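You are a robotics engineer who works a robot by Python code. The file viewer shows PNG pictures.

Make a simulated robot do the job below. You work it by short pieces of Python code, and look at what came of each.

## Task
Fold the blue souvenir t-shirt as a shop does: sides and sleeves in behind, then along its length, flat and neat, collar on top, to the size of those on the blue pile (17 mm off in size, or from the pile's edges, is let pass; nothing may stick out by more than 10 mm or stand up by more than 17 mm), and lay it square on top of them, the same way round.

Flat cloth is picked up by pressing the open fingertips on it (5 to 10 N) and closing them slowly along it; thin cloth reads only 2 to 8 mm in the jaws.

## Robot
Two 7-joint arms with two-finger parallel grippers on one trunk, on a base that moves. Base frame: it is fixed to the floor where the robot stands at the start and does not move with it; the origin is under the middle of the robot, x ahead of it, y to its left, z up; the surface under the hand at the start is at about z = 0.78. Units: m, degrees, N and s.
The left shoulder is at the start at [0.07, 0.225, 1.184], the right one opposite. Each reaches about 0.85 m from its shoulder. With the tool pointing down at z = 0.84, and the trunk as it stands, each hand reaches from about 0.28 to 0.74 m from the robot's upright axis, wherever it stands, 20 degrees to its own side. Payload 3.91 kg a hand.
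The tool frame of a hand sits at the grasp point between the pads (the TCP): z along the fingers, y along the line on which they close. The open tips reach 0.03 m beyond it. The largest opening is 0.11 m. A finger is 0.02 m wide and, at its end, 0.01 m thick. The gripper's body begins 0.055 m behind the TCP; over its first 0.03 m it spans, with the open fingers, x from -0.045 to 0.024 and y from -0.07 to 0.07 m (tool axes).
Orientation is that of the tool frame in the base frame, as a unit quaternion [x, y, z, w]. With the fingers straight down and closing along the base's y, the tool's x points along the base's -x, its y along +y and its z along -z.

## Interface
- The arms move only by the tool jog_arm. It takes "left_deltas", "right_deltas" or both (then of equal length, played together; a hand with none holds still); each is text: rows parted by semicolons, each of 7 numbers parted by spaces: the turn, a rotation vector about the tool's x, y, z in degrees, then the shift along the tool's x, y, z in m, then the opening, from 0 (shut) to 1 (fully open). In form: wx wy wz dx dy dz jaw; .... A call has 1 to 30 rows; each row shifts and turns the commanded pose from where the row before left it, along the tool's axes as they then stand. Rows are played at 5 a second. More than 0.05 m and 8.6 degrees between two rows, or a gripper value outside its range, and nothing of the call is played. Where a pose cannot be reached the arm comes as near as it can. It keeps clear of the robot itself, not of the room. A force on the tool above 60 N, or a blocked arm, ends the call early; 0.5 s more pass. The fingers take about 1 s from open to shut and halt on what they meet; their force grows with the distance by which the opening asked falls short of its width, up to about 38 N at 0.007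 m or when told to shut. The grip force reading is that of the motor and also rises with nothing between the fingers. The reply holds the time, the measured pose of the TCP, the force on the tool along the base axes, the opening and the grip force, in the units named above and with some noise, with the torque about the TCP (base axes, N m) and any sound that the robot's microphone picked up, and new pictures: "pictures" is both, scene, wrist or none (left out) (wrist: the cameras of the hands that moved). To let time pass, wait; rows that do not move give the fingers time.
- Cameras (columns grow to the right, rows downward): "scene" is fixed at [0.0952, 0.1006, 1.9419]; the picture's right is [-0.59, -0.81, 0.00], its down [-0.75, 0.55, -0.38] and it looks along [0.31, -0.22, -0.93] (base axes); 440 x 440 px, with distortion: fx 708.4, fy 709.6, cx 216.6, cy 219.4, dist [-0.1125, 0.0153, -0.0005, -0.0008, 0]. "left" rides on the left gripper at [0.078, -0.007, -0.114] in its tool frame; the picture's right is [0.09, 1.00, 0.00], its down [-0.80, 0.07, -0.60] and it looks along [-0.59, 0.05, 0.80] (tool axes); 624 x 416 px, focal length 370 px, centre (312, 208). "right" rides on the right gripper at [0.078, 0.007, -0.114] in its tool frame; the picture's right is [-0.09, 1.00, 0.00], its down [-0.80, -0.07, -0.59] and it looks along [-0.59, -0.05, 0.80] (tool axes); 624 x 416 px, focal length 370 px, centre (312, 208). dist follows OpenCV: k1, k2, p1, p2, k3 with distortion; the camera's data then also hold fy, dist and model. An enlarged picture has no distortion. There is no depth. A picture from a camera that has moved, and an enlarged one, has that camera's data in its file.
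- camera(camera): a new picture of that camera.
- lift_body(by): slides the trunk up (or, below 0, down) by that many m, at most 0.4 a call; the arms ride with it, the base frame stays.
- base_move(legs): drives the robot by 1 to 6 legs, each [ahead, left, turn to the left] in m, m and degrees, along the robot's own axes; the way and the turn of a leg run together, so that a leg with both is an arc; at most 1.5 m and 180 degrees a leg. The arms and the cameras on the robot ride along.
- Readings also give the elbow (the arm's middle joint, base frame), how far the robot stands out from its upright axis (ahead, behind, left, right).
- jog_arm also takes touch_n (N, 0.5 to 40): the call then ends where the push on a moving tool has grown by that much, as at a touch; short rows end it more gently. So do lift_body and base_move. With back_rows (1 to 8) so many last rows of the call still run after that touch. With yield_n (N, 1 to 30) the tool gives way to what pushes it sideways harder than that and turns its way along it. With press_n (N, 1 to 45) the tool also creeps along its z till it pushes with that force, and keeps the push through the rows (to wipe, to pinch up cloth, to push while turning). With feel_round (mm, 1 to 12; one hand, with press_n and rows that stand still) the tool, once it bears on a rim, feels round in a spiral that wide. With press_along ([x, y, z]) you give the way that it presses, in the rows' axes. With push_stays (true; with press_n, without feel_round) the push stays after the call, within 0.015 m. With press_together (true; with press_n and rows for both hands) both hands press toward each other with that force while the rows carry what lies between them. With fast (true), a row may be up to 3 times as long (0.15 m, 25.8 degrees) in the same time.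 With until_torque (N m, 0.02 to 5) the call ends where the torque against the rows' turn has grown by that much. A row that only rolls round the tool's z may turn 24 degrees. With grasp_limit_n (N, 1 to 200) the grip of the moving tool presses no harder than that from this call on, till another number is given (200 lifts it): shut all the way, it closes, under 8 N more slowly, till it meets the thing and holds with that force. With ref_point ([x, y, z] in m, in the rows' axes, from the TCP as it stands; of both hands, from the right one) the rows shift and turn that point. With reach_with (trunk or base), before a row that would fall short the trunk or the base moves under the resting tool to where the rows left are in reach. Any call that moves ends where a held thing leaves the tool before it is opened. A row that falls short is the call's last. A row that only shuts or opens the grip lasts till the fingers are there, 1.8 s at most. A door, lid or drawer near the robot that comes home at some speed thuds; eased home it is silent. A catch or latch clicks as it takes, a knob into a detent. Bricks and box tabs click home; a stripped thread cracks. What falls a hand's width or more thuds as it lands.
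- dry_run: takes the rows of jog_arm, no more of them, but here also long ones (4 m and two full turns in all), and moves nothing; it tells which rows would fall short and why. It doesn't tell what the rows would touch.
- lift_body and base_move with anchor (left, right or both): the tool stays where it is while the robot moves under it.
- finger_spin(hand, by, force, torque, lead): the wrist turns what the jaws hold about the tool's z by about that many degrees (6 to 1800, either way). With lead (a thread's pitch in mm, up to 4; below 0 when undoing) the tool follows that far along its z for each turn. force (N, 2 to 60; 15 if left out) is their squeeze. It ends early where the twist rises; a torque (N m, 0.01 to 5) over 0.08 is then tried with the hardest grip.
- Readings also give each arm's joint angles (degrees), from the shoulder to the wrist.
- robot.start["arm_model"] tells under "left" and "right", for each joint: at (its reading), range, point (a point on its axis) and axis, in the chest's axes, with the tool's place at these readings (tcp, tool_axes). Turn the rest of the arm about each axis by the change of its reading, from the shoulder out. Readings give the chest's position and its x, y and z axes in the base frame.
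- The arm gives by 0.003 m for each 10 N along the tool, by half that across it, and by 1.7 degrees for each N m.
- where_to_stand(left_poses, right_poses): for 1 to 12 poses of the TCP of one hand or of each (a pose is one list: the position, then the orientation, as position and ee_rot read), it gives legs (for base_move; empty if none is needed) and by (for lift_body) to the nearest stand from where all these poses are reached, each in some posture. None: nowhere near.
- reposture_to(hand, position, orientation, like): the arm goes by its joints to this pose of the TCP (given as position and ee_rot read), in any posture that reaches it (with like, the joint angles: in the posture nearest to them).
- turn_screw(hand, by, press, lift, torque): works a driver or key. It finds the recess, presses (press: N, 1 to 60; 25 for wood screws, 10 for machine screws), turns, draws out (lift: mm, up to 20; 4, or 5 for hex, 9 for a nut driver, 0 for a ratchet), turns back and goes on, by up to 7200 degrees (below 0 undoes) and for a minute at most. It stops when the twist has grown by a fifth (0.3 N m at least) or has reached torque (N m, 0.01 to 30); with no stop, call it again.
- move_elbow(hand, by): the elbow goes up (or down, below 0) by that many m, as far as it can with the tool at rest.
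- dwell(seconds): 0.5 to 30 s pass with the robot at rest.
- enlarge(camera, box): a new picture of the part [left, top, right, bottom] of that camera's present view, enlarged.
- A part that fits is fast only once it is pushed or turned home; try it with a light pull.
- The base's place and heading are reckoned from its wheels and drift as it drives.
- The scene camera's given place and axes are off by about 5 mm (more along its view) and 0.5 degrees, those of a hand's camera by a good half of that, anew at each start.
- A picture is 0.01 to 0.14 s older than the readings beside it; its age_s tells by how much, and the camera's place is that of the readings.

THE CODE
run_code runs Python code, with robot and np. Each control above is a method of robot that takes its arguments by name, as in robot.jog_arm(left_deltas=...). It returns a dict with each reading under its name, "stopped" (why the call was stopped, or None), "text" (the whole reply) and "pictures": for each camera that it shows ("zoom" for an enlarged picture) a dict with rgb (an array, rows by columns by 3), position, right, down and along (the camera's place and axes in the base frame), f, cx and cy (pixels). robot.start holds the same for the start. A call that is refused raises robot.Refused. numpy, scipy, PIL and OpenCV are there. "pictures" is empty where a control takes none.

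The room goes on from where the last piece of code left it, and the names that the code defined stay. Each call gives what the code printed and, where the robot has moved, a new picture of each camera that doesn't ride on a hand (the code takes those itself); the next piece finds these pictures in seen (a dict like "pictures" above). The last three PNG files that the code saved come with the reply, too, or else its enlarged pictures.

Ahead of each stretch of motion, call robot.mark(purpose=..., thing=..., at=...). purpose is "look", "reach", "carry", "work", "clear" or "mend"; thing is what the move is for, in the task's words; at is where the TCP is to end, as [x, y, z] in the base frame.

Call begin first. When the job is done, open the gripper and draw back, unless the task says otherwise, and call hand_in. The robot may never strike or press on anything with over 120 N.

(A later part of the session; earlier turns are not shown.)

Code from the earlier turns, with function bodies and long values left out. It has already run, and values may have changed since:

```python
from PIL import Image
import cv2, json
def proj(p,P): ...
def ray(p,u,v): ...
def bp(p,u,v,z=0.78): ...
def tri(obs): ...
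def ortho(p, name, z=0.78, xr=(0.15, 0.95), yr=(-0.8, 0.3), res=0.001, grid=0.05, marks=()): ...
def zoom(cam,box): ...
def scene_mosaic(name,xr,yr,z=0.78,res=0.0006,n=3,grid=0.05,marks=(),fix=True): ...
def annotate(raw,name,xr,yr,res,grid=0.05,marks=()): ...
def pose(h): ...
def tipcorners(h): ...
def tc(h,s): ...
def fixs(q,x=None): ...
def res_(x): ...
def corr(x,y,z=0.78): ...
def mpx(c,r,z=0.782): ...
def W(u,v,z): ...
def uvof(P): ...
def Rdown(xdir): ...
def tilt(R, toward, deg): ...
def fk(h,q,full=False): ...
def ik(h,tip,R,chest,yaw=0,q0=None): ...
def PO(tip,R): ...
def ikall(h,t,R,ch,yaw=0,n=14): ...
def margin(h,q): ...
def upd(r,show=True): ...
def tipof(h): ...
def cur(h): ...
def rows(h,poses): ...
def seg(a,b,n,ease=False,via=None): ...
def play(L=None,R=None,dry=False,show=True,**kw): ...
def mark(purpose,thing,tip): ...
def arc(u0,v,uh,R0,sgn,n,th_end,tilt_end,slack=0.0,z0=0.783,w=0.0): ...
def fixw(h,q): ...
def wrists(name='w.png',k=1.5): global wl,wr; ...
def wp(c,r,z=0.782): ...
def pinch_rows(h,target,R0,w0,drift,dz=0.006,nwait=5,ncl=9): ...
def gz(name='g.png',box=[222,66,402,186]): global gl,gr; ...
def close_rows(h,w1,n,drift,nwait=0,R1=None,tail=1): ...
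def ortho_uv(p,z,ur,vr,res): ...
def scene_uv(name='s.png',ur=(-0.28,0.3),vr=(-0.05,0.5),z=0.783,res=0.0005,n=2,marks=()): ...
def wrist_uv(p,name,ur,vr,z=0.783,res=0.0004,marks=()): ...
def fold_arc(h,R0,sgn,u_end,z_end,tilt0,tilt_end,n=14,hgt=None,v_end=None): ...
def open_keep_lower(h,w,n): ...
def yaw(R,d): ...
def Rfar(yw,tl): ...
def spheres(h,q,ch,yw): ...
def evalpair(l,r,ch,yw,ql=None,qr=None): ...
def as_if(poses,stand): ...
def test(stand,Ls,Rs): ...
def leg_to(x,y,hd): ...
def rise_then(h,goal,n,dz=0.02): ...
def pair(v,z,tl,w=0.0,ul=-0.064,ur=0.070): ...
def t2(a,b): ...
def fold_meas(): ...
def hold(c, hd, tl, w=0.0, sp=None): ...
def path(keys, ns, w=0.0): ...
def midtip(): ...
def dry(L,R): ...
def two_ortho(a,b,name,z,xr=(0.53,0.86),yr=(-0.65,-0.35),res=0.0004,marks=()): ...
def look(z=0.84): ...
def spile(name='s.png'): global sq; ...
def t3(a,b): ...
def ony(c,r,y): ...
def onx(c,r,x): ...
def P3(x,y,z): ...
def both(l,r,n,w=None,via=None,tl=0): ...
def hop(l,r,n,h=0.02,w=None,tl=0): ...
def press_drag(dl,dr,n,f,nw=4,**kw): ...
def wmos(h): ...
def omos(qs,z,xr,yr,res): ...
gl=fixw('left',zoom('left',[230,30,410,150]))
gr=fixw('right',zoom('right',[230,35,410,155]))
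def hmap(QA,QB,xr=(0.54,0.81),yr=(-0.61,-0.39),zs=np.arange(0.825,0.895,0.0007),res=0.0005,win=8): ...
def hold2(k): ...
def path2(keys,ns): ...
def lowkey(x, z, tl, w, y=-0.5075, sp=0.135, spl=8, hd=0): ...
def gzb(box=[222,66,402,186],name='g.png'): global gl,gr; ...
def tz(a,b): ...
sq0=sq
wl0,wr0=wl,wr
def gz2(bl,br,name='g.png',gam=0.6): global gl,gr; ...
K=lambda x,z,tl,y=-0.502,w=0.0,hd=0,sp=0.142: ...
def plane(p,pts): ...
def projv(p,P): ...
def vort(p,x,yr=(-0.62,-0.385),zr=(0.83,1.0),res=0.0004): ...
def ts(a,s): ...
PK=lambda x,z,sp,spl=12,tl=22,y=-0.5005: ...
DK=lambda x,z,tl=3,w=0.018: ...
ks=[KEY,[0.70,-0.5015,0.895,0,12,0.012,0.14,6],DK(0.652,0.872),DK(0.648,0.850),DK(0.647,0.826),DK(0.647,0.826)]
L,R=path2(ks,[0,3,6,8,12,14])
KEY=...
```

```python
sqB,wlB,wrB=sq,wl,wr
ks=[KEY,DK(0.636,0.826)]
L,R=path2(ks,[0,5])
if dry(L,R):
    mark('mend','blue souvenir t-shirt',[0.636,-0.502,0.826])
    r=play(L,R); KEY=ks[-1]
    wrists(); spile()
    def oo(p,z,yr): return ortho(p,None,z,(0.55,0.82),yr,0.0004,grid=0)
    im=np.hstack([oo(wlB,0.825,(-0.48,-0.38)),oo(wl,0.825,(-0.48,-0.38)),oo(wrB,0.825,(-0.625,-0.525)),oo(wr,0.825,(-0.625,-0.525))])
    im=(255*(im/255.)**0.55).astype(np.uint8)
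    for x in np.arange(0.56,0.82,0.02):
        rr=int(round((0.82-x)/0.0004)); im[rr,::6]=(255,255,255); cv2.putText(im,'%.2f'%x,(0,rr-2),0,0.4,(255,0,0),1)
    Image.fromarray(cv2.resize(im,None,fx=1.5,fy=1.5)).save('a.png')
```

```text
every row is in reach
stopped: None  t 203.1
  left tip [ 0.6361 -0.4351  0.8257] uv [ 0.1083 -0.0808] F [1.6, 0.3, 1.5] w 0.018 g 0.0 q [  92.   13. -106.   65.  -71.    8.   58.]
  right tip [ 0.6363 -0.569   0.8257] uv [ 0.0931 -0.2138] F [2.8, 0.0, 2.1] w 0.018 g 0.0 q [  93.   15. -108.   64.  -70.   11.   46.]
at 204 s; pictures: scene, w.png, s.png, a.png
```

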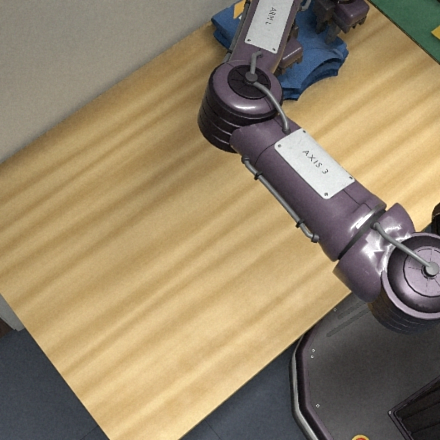

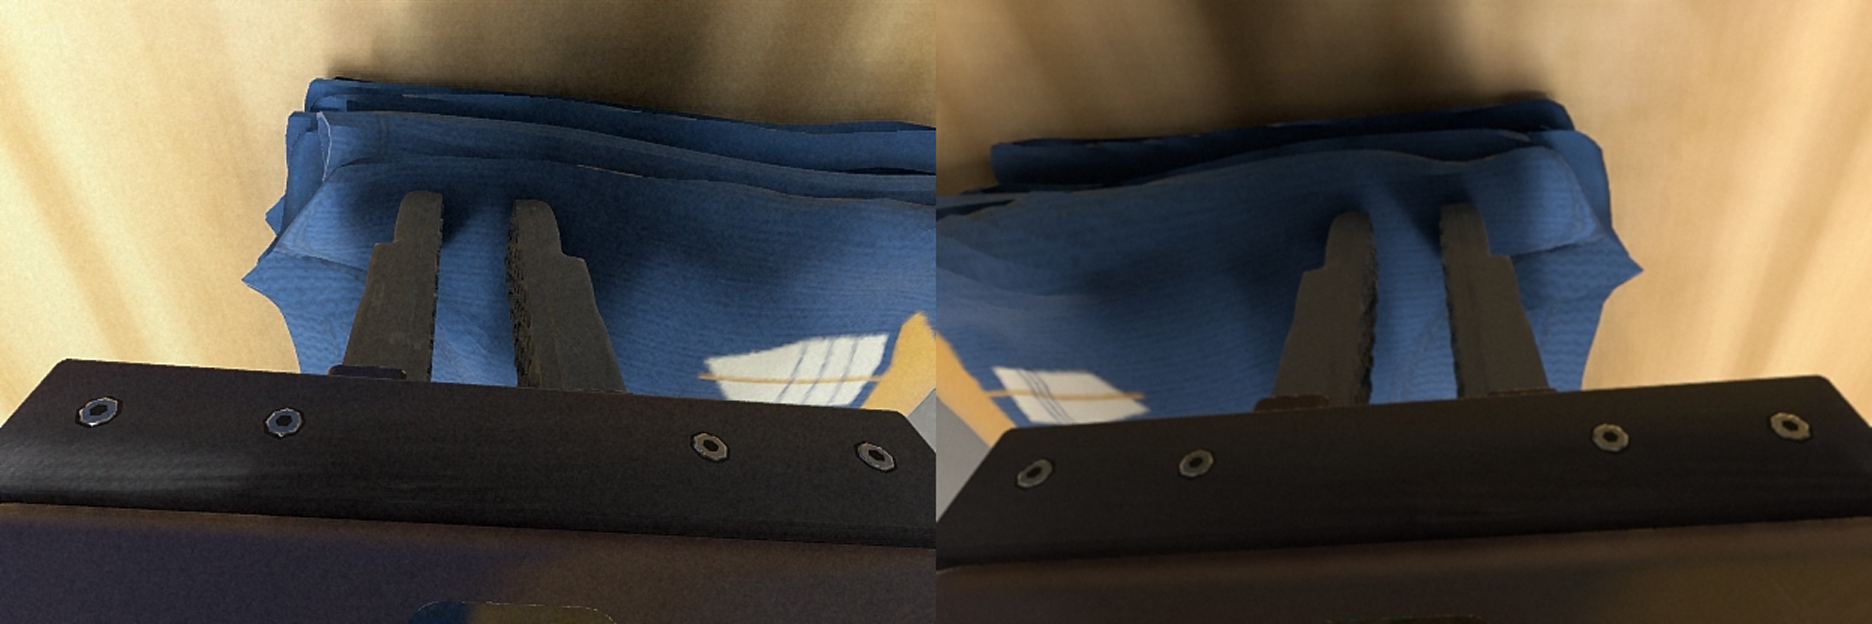

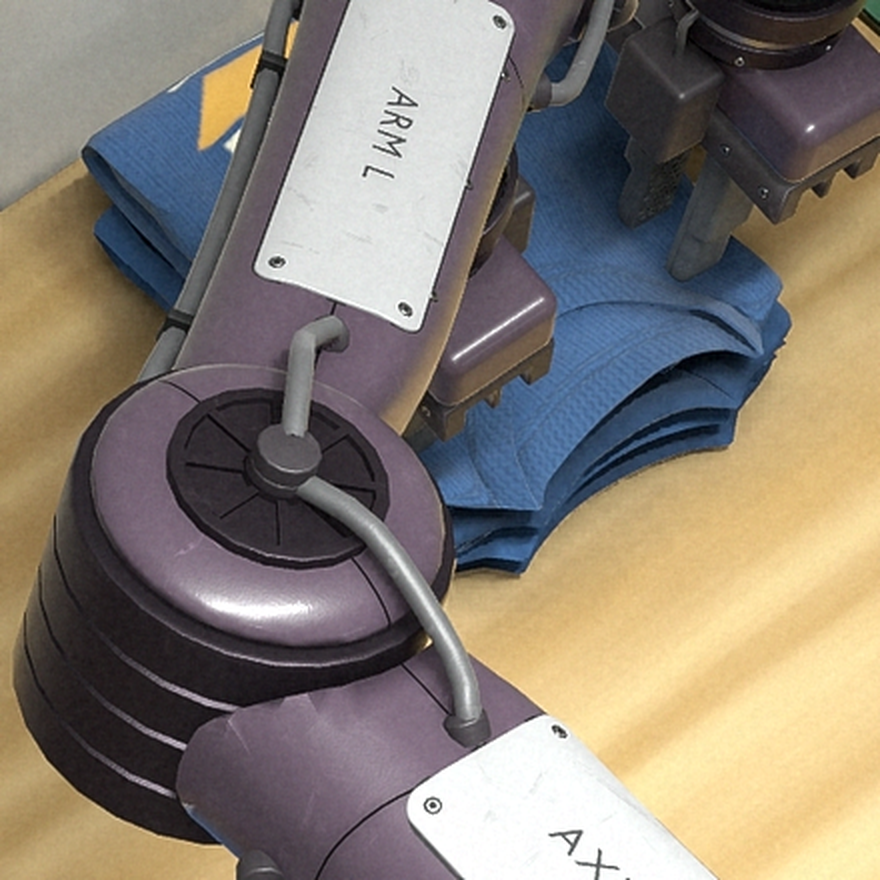

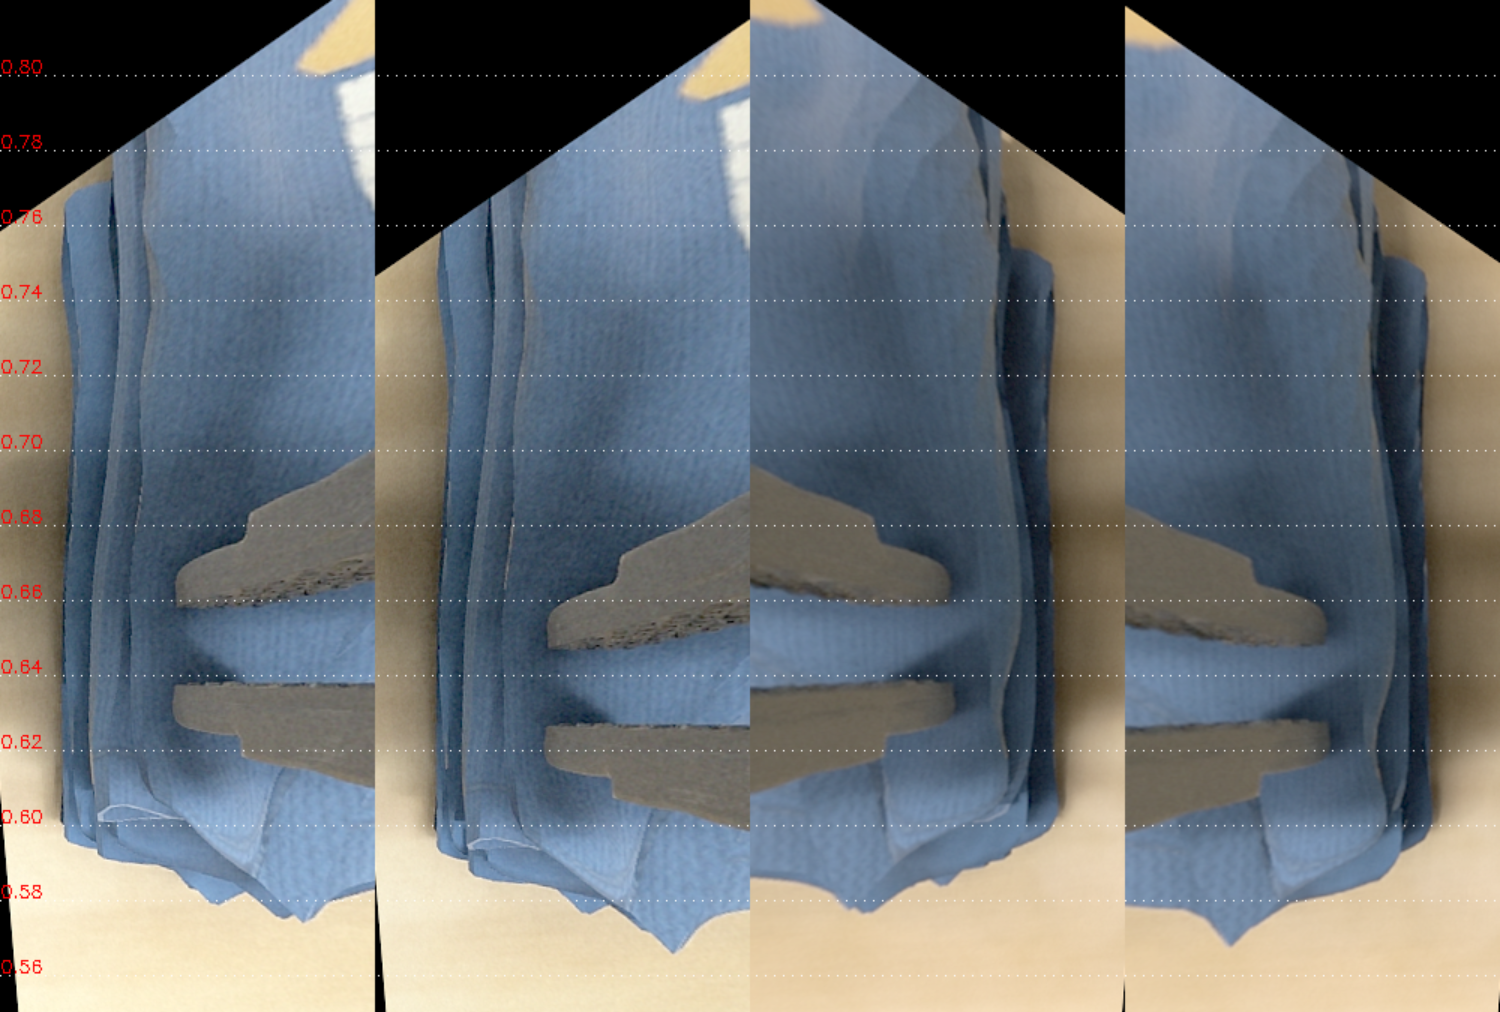

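```python
ks=[KEY,DK(0.6315,0.826)]
L,R=path2(ks,[0,3])
mark('mend','blue souvenir t-shirt',[0.6315,-0.502,0.826])
r=play(L,R); KEY=ks[-1]
ks=[KEY,DK(0.6315,0.842),DK(0.631,0.872,5),[0.63,-0.502,0.93,0,14,0.07,0.16,2],[0.625,-0.502,0.985,0,20,0.11,0.19,0]]
L,R=path2(ks,[0,2,4,7,10])
if dry(L,R):
    mark('clear','blue souvenir t-shirt',[0.625,-0.502,0.985])
    r=play(L,R); KEY=ks[-1]
    look(0.845); spile()
```

```text
stopped: None  t 204.6
  left tip [ 0.6315 -0.4344  0.826 ] uv [ 0.1038 -0.0795] F [1.7, 0.8, 0.9] w 0.018 g 0.0 q [  92.   14. -106.   67.  -71.    7.   59.]
  right tip [ 0.6317 -0.569   0.8257] uv [ 0.0885 -0.2133] F [2.8, -1.0, 2.0] w 0.018 g 0.1 q [  93.   16. -108.   66.  -70.    9.   47.]
every row is in reach
stopped: None  t 207.8
  left tip [ 0.6241 -0.4074  0.9848] uv [ 0.0995 -0.0518] F [-1.9, -0.6, -0.5] w 0.11 g 0.0 q [ 119.   21. -114.   95.  -71.    6.   78.]
  right tip [ 0.626  -0.5964  0.9852] uv [ 0.0797 -0.2398] F [-0.6, -0.7, 1.0] w 0.1095 g 0.1 q [ 116.   28. -110.   94.  -71.    5.   61.]
at 208 s; pictures: scene, w.png, a.png, s.png
```

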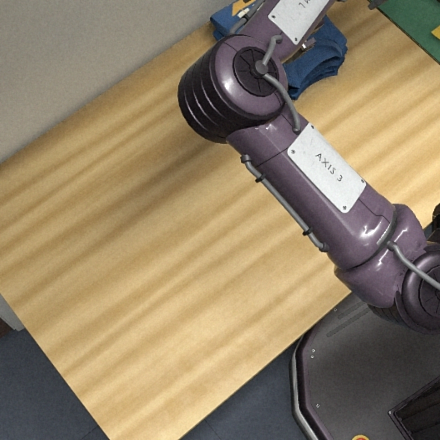

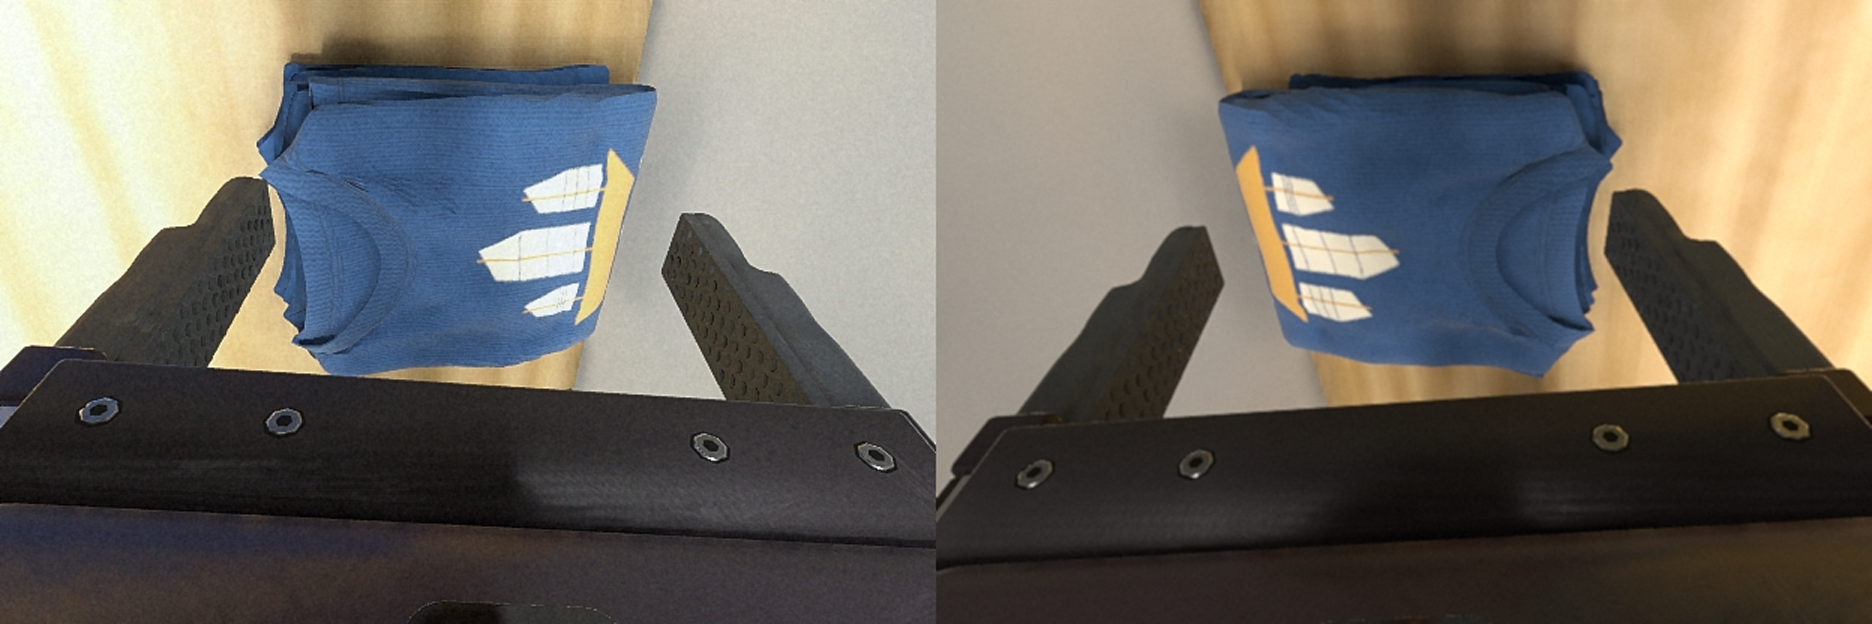

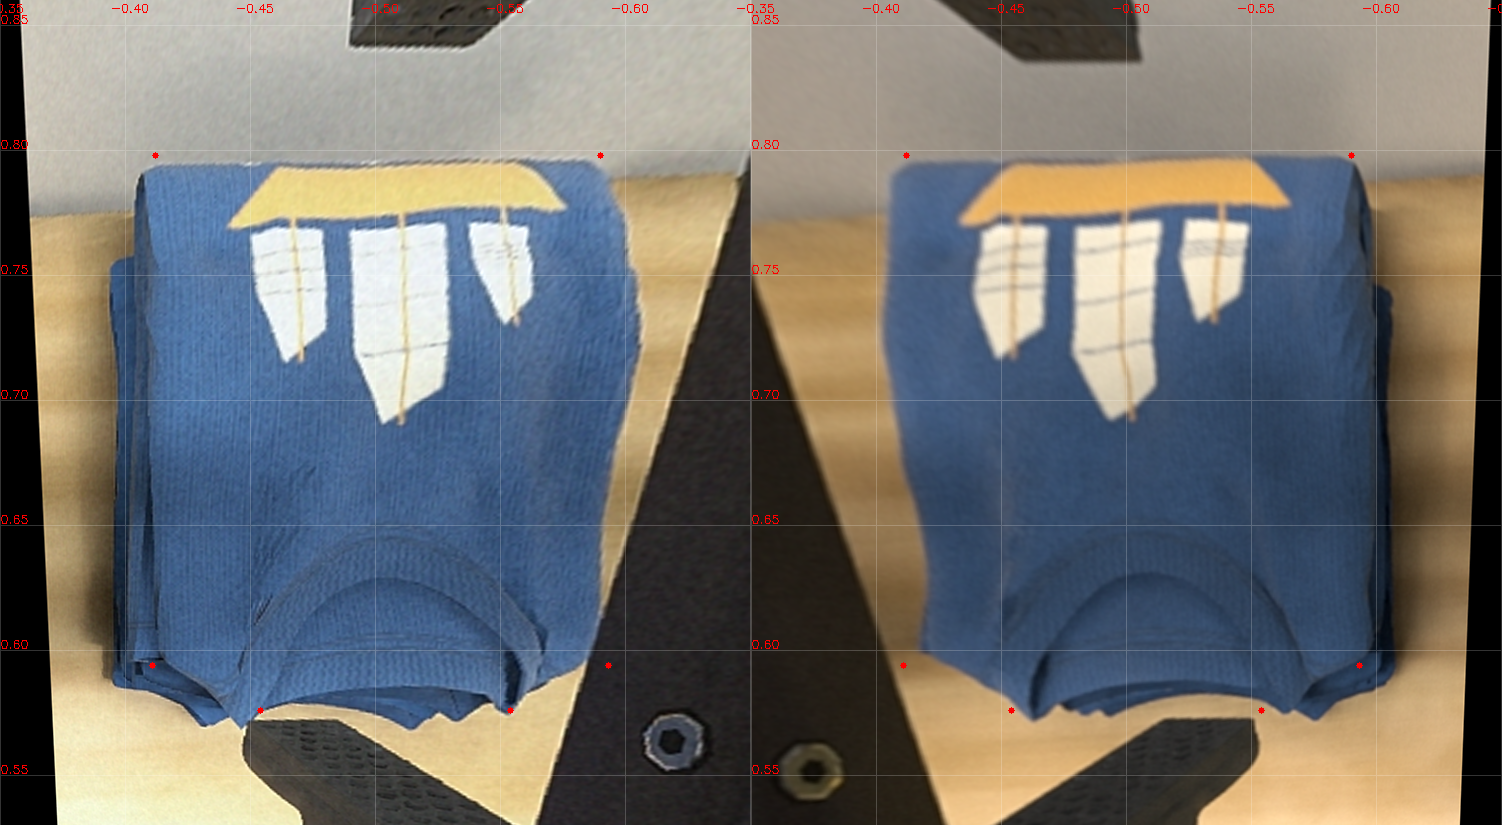

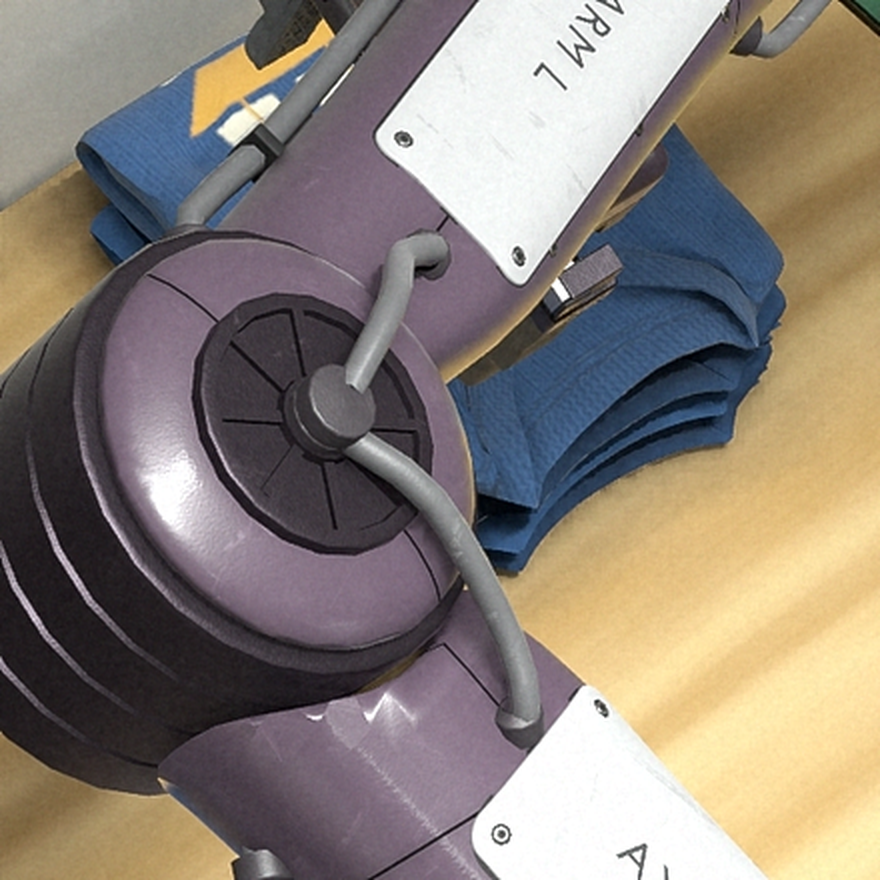

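```python
QA=[fixw('left',zoom('left',b)) for b in ([150,30,330,150],[280,30,460,150],[150,140,330,260],[280,140,460,260],[150,85,330,205],[280,85,460,205])]
QB=[fixw('right',zoom('right',b)) for b in ([170,35,350,155],[290,35,470,155],[170,140,350,260],[290,140,470,260],[170,88,350,208],[290,88,470,208])]
H,C=hmap(QA,QB)
def om(Q,z):
    im=omos(Q,z,(0.555,0.815),(-0.62,-0.385),0.0003); im=(255*(im/255.)**0.7).astype(np.uint8)
    for x in np.arange(0.56,0.815,0.02):
        rr=int(round((0.815-x)/0.0003)); im[rr,::8]=(255,255,255); cv2.putText(im,'%.2f'%x,(0,rr-2),0,0.45,(255,0,0),1)
    for y in np.arange(-0.40,-0.61,-0.02):
        cc=int(round((-0.385-y)/0.0003)); im[::8,cc]=(255,255,255); cv2.putText(im,'%.2f'%-y,(cc-15,12),0,0.45,(255,0,0),1)
    return im
Image.fromarray(np.hstack([om(QA,0.842),om(QB,0.842)])).save('a.png')
print('collar L',t3((260,176),(1594,329)),'R',t3((292,343),(1613,166)))
print('shoulder L',t3((316,108),(1540,376)),'R',t3((326,373),(1570,100)))
print('fold L',t3((656,90),(1288,343)),ts((656,90),(76,146)),'R',t3((592,331),(1219,101)))
print('pile1 collar L',t3((257,147),(1584,313)),'R',t3((273,290),(1621,143)))
print('pile2 far L',ts((608,66),(90,226)))
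```

```text
x\y  420  435  450  465  480  495  510  525  540  555  570  585
0.795    65   71   70   69   57   65   70   60   49   71   70   64
0.780    72   72   72   72   69   89   77   72   49   73   73    .
0.765     .   72   73   74   74   80  103   77   76   75   74    .
0.750     .    .   74   76   74   75  115   78   79   77   54    .
0.735     .   76   77   77   75  107  106   79   81   79    .    .
0.720     .   77   77   77   76   76  108   80   82    .    .    .
0.705     .   77   77   77   76   75    .   78  112    .    .    .
0.690     .    .    .    .   77   74   72   78    .    .    .    .
0.675     .    .    .    .    .    .    .    .    .    .    .    .
0.660     .    .    .    .    .   70    .    .    .    .    .    .
0.645     .    .    .    .    .   70   60   63    .    .    .    .
0.630    76    .    .    .    .    .    .    .    .    .    .    .
0.615     .    .    .    .    .    .    .    .    .    .    .    .
0.600    72    .   48    .   61    .    .   46   55    .   54    .
0.585     .   49   49    .   59   70   83   46   52    .    .    .
0.570     .    .   49    .   91   72  112    .    .   58    .    .
0.555     .    .    .    .   88    .    .    .    .    .    .    .
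collar L (array([ 0.5705, -0.4529,  0.8316]), [array([ 1.3, -0.1]), array([1.1, 0.2])]) R (array([ 0.5746, -0.5606,  0.8371]), [array([-0.5,  0.1]), array([-0.6,  0. ])])
shoulder L (array([ 0.5996, -0.4159,  0.8421]), [array([1.3, 0. ]), array([1. , 0.1])]) R (array([ 0.5961, -0.5919,  0.8354]), [array([ 1.8, -0.2]), array([ 2.6, -0. ])])
fold L (array([ 0.7925, -0.4074,  0.8444]), [array([0.3, 0.1]), array([ 0.3, -0. ])]) (array([ 0.7866, -0.4049,  0.8487]), [array([-1.4, -1.5]), array([ 0.1, -2.6])]) R (array([ 0.798 , -0.5898,  0.8407]), [array([-0.1, -0. ]), array([-0.1,  0.1])])
pile1 collar L (array([ 0.5747, -0.4464,  0.8076]), [array([ 5.6, -0.1]), array([4.5, 0.6])]) R (array([ 0.5702, -0.5536,  0.7859]), [array([ 1.5, -0.2]), array([1.9, 0.1])])
pile2 far L (array([ 0.7717, -0.3999,  0.8196]), [array([-0.9, -0.5]), array([-0.4, -1.3])])
at 208 s; pictures: a.png
```

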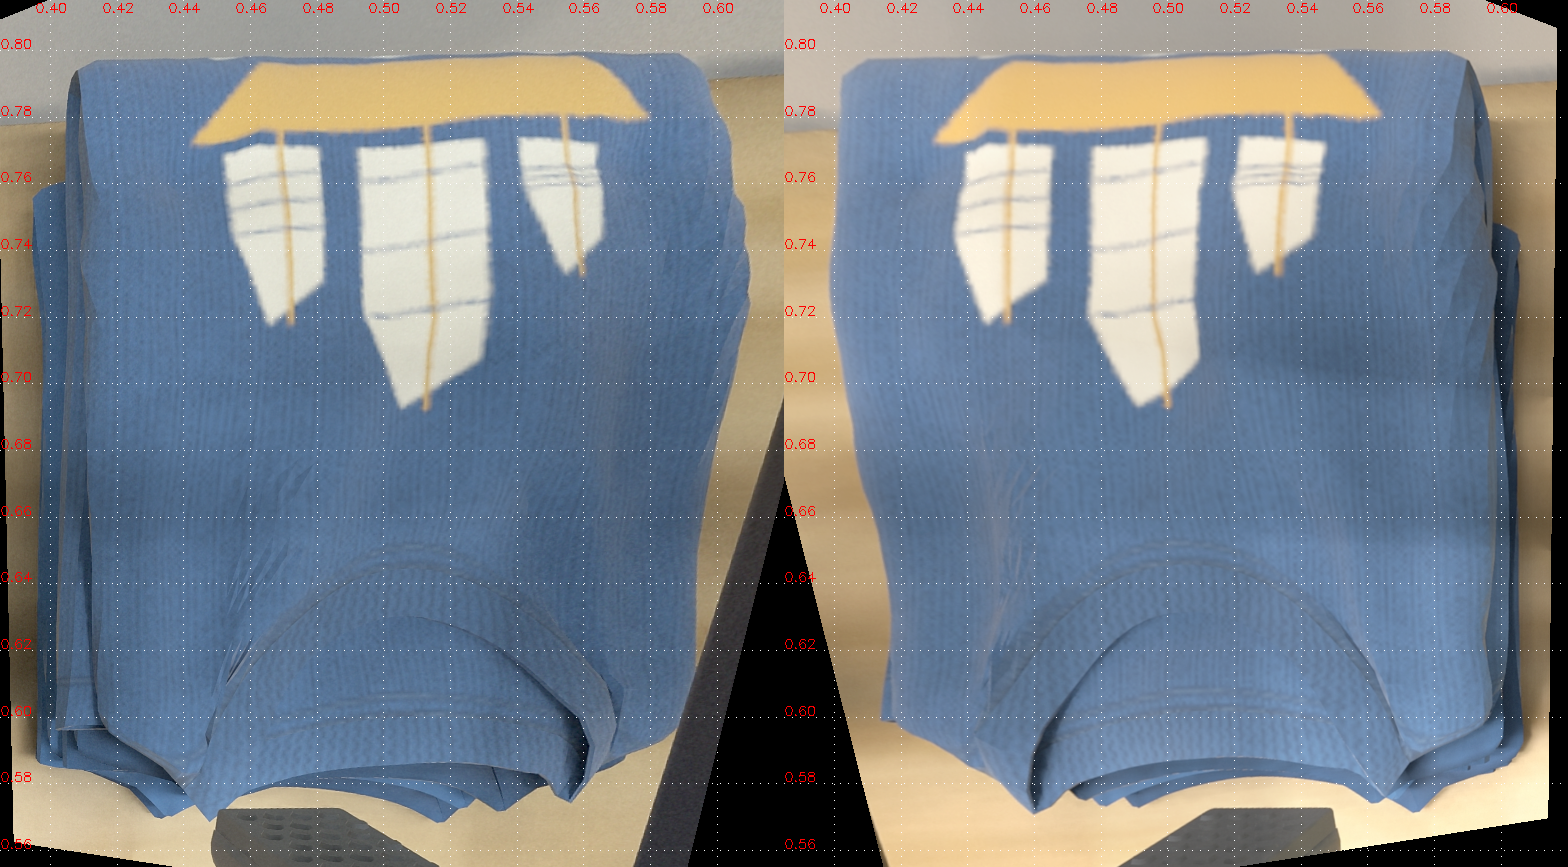

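```python
ks=[KEY,[0.50,-0.48,1.0,0,12,0.11,0.32,0]]
L,R=path2(ks,[0,6])
if dry(L,R):
    mark('clear','blue souvenir t-shirt',[0.50,-0.48,1.0])
    r=play(L,R); KEY=ks[-1]
    wrists(); spile()
```

```text
every row is in reach
stopped: None  t 210.2
  left tip [ 0.5003 -0.3202  0.9994] uv [-0.0135  0.049 ] F [-1.1, 0.1, 0.3] w 0.11 g 0.0 q [ 134.   41. -118.  123.  -72.   16.   83.]
  right tip [ 0.4991 -0.6402  1.0003] uv [-0.0514 -0.2687] F [1.3, 0.1, 0.5] w 0.1095 g 0.0 q [ 132.   42. -118.  119.  -72.   16.   70.]
at 210 s; pictures: scene, w.png, s.png
```

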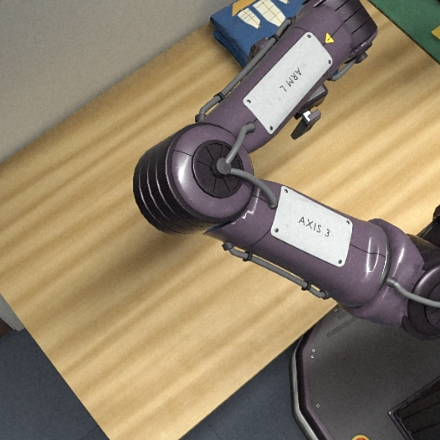

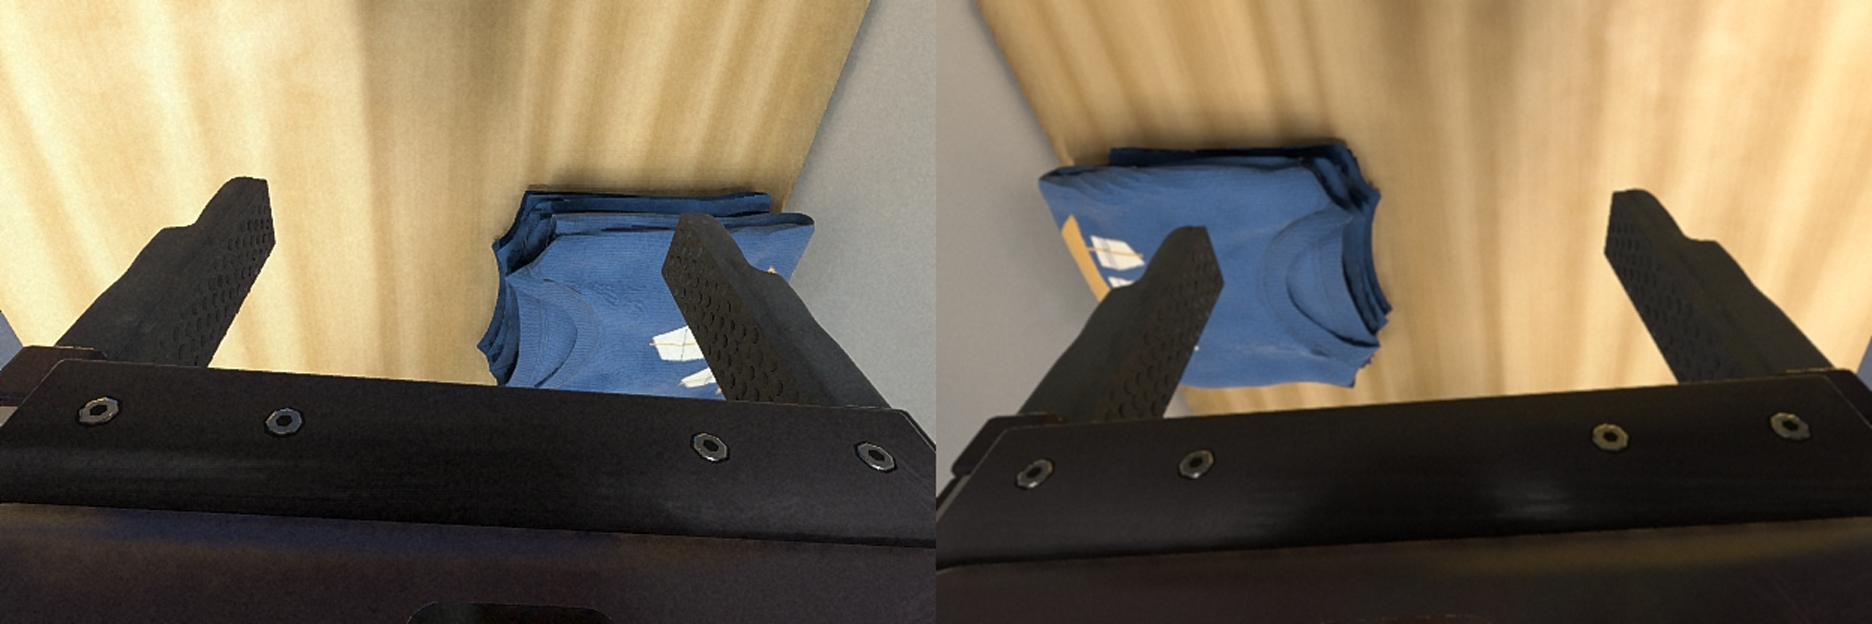

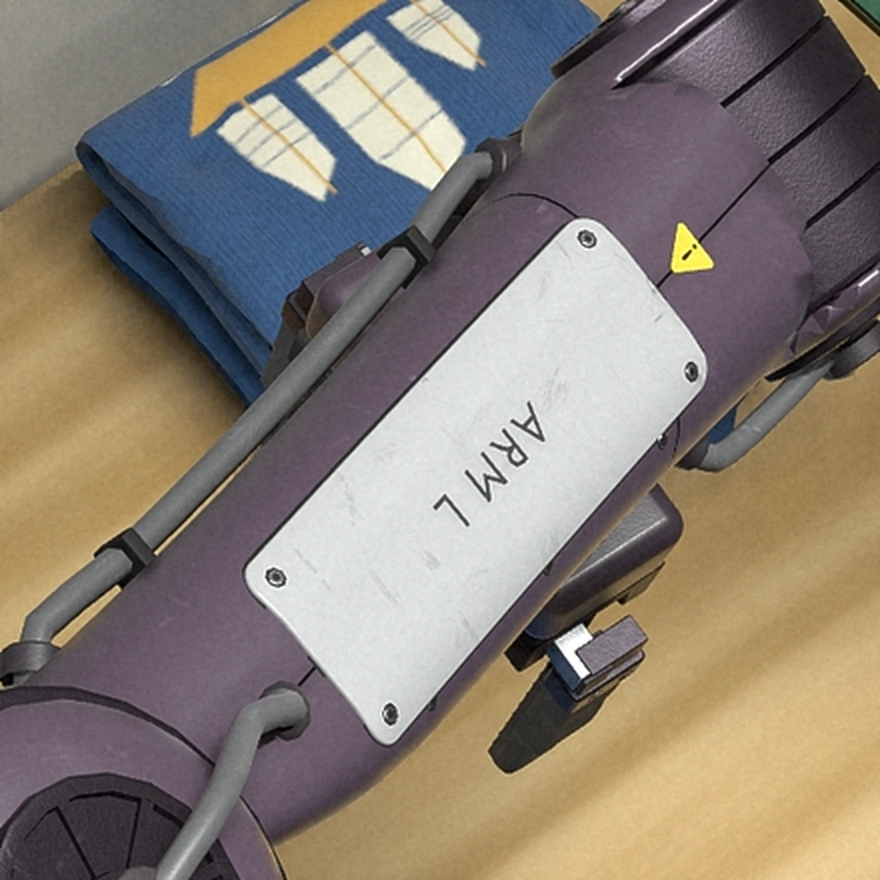

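```python
gz2([300,110,420,190],[210,80,330,160],'g1.png',0.5); nl,nr=gl,gr
gz2([450,105,555,175],[60,80,165,150],'g.png',0.5)
im=np.vstack([np.hstack([QA[0]['rgb'],QA[1]['rgb']]),np.hstack([QB[0]['rgb'],QB[1]['rgb']])])
Image.fromarray(cv2.resize((255*(im/255.)**0.5).astype(np.uint8),None,fx=1.5,fy=1.5,interpolation=cv2.INTER_CUBIC)).save('q.png'); print(im.shape)
```

```text
(832, 1248, 3)
at 210 s; pictures: g1.png, g.png, q.png
```

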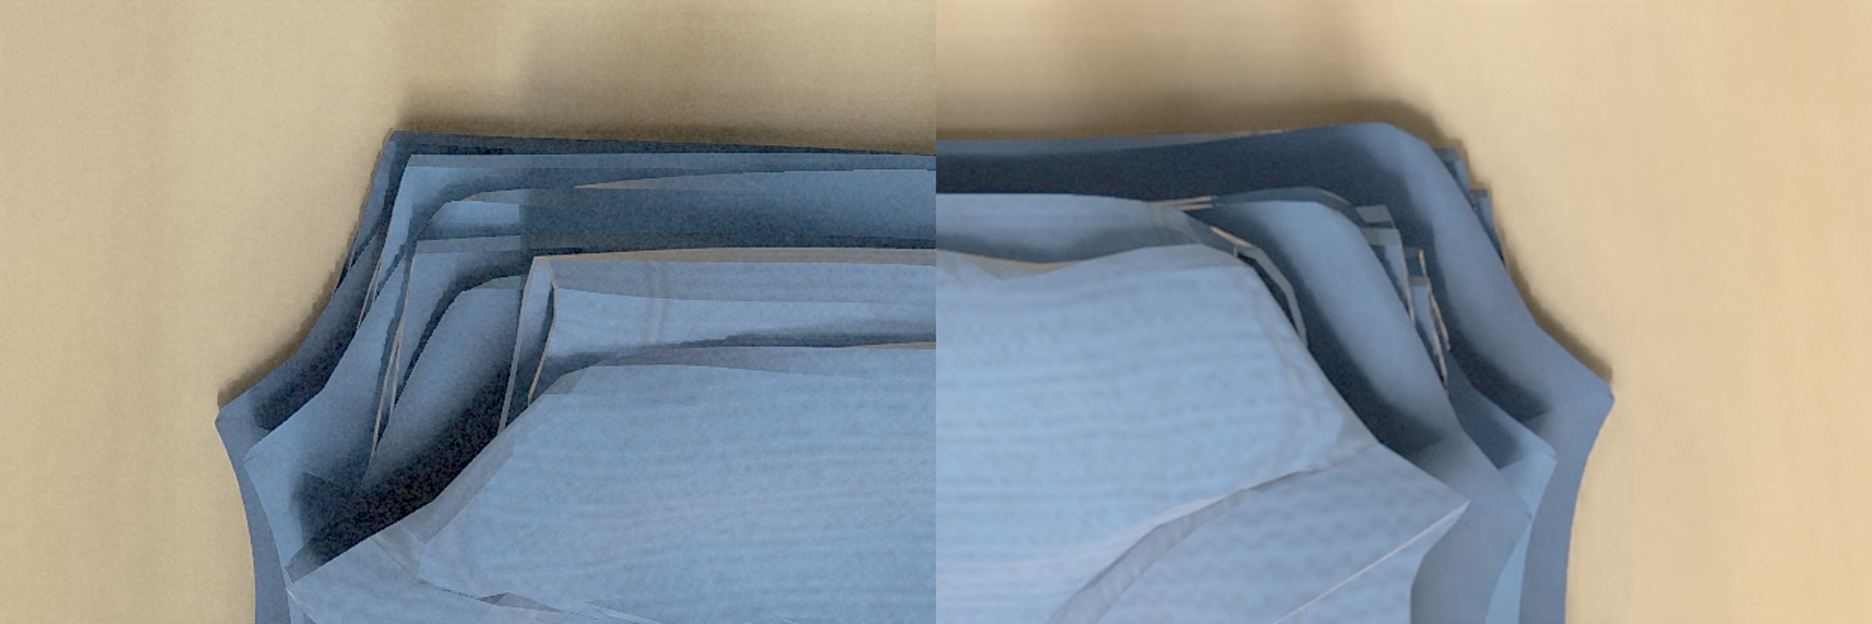

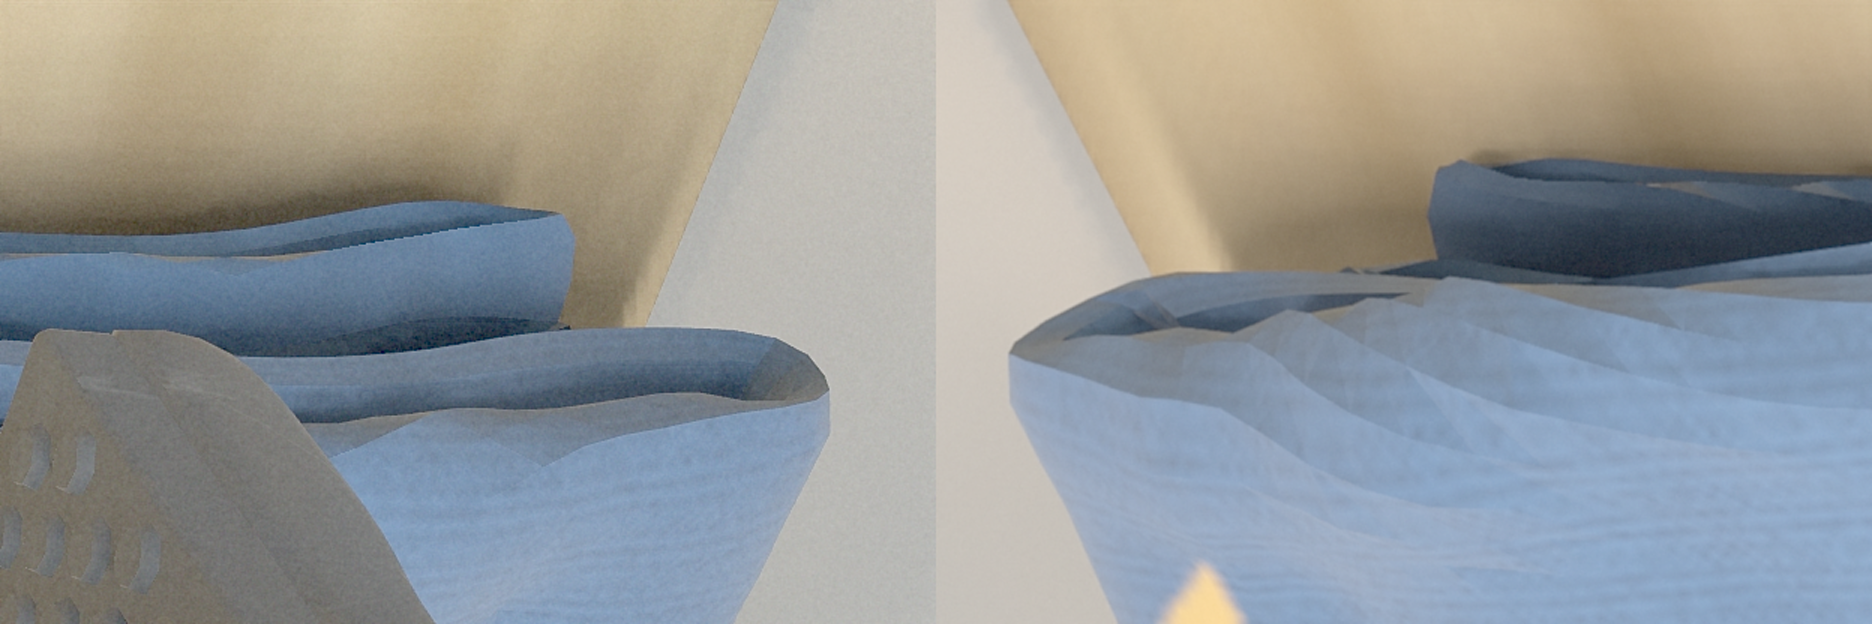

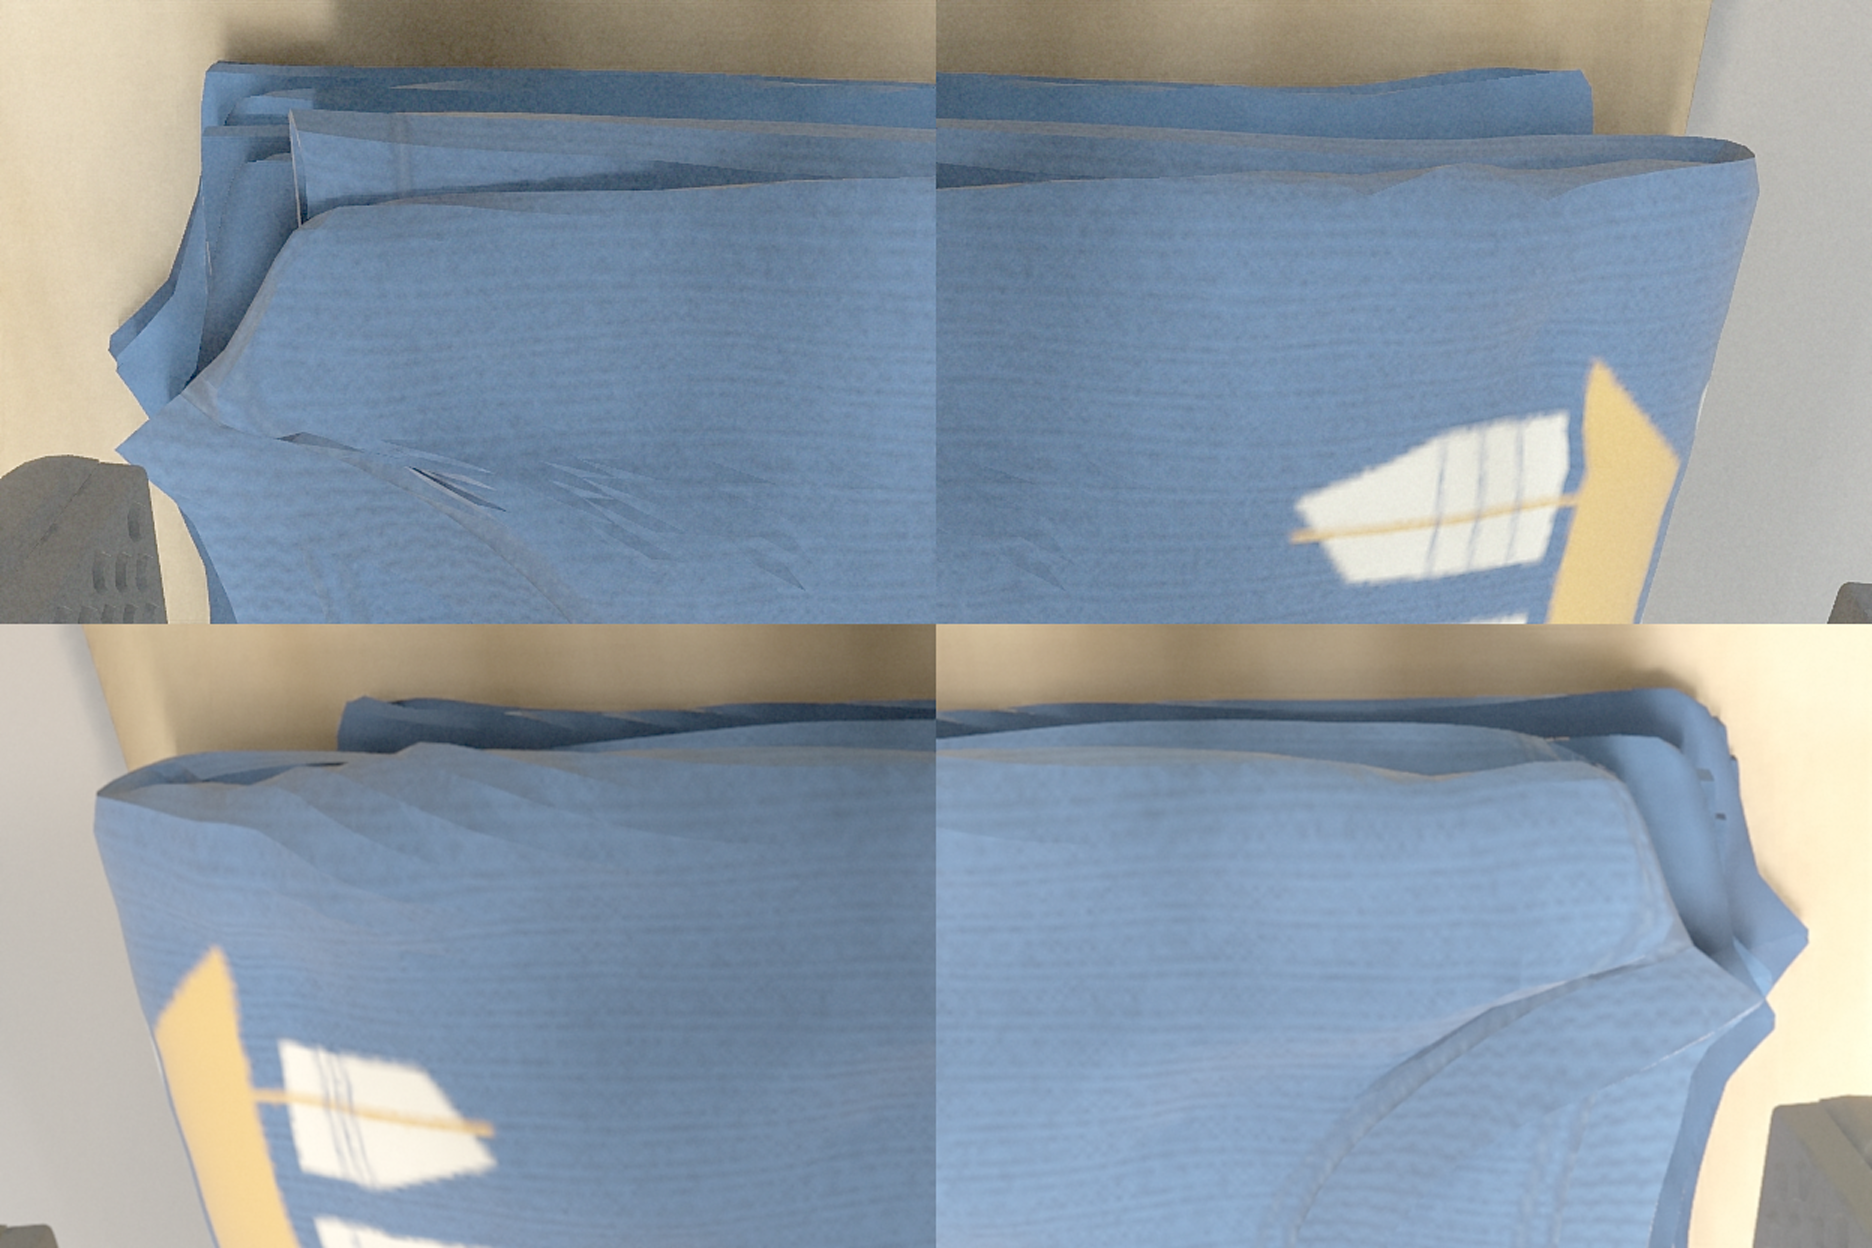

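```python
def T(p,a,q,b):
    Xx,e=tri([(p,(a[0]%936)/1.5,(a[1]%624)/1.5),(q,(b[0]%936)/1.5,(b[1]%624)/1.5)]); return np.round(Xx,4),np.round(np.abs(e).max(),1)
print('my hem L',T(nl,(537,257),QA[0],(290,111)))
print('my shoulder L',T(nl,(560,378),QA[0],(318,215)),T(nl,(533,400),QA[0],(297,230)))
print('my collar L',T(nl,(288,590),QA[0],(116,450)))
print('p3 hem L',T(nl,(417,241),QA[0],(204,128)),'p2',T(nl,(411,156),QA[0],(206,72)),'p1',T(nl,(394,131),QA[0],(217,62)))
print('my fold L',T(gl,(829,389),QA[1],(1755,157)),T(gl,(777,339),QA[1],(1712,139)))
print('p2 fold L',T(gl,(558,213),QA[1],(1581,71)))
print('my fold R',T(gr,(1010,354),QB[0],(97,796)),'side',T(gr,(1447,277),QB[0],(420,742)))
print('p1 fold R',T(gr,(1438,171),QB[0],(346,704)),T(gr,(1460,160),QB[0],(363,696)))
print('my collar R',T(nr,(1468,502),QB[1],(1764,1000)),'p1 collar R',T(nr,(1614,400),QB[1],(1808,938)),'p3',T(nr,(1532,513),QB[1],(1775,1018)))
print('p1 collar L',T(nl,(216,422),QA[0],(109,350)))
def ap(p,c,r,y):
    d=ray(p,(c%936)/1.5,r/1.5); return np.round(p['position']+d*(y-p['position'][1])/d[1],4)
print('p3 fold L',ap(gl,570,326,-0.411),ap(gl,570,326,-0.413),'R',ap(gr,1343,270,-0.588),ap(gr,1343,270,-0.586))
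```

```text
my hem L (array([ 0.5974, -0.4035,  0.8342]), np.float64(1.5))
my shoulder L (array([ 0.5988, -0.4142,  0.8455]), np.float64(0.7)) (array([ 0.5954, -0.4162,  0.8468]), np.float64(1.1))
my collar L (array([ 0.5691, -0.4481,  0.8405]), np.float64(2.1))
p3 hem L (array([ 0.5873, -0.4096,  0.8181]), np.float64(2.9)) p2 (array([ 0.5897, -0.4049,  0.8036]), np.float64(5.0)) p1 (array([ 0.5921, -0.4071,  0.7901]), np.float64(2.6))
my fold L (array([ 0.7887, -0.406 ,  0.8492]), np.float64(2.1)) (array([ 0.7884, -0.4054,  0.8385]), np.float64(7.5))
p2 fold L (array([ 0.7791, -0.4024,  0.8084]), np.float64(1.1))
my fold R (array([ 0.7898, -0.5922,  0.851 ]), np.float64(0.9)) side (array([ 0.7277, -0.6013,  0.8514]), np.float64(0.6))
p1 fold R (array([ 0.7741, -0.5923,  0.795 ]), np.float64(0.6)) (array([ 0.7701, -0.5937,  0.7952]), np.float64(0.6))
my collar R (array([ 0.5759, -0.5642,  0.8403]), np.float64(1.1)) p1 collar R (array([ 0.5708, -0.5555,  0.7923]), np.float64(2.3)) p3 (array([ 0.574 , -0.5542,  0.823 ]), np.float64(2.6))
p1 collar L (array([ 0.5708, -0.4501,  0.7942]), np.float64(2.7))
p3 fold L [ 0.7752 -0.411   0.8223] [ 0.7789 -0.413   0.8185] R [ 0.7736 -0.588   0.8166] [ 0.7784 -0.586   0.8116]
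at 210 s; pictures: none, as the robot has not moved
```

```python
_l,_r=hold2([0.622,-0.502,0.83,0,0,0.02,0.2,8]); RL8,RR8=_l[1],_r[1]
pl=(P3(0.622,-0.386,0.8196),RL8,0.02); pr=(P3(0.622,-0.618,0.832),RR8,0.02)
L=seg(cur('left'),pl,12,True,[P3(0.615,-0.372,0.93)]); R=seg(cur('right'),pr,12,True,[P3(0.615,-0.63,0.94)])
if dry(L,R):
    mark('mend','blue souvenir t-shirt',pl[0])
    r=play(L,R)
    wrists(); spile(); gz2([200,70,440,230],[184,75,424,235],'g.png',0.5)
```

```text
every row is in reach
stopped: None  t 213.6
  left tip [ 0.6223 -0.3851  0.8197] uv [ 0.1003 -0.0295] F [-0.9, -0.9, -0.4] w 0.0206 g 0.0 q [ 103.   20. -127.   78.  -53.   22.   66.]
  right tip [ 0.623  -0.6179  0.8307] uv [ 0.0742 -0.2609] F [0.5, 0.1, 1.0] w 0.0204 g 0.1 q [ 103.   21. -125.   72.  -57.   26.   51.]
at 214 s; pictures: scene, w.png, s.png, g.png
```

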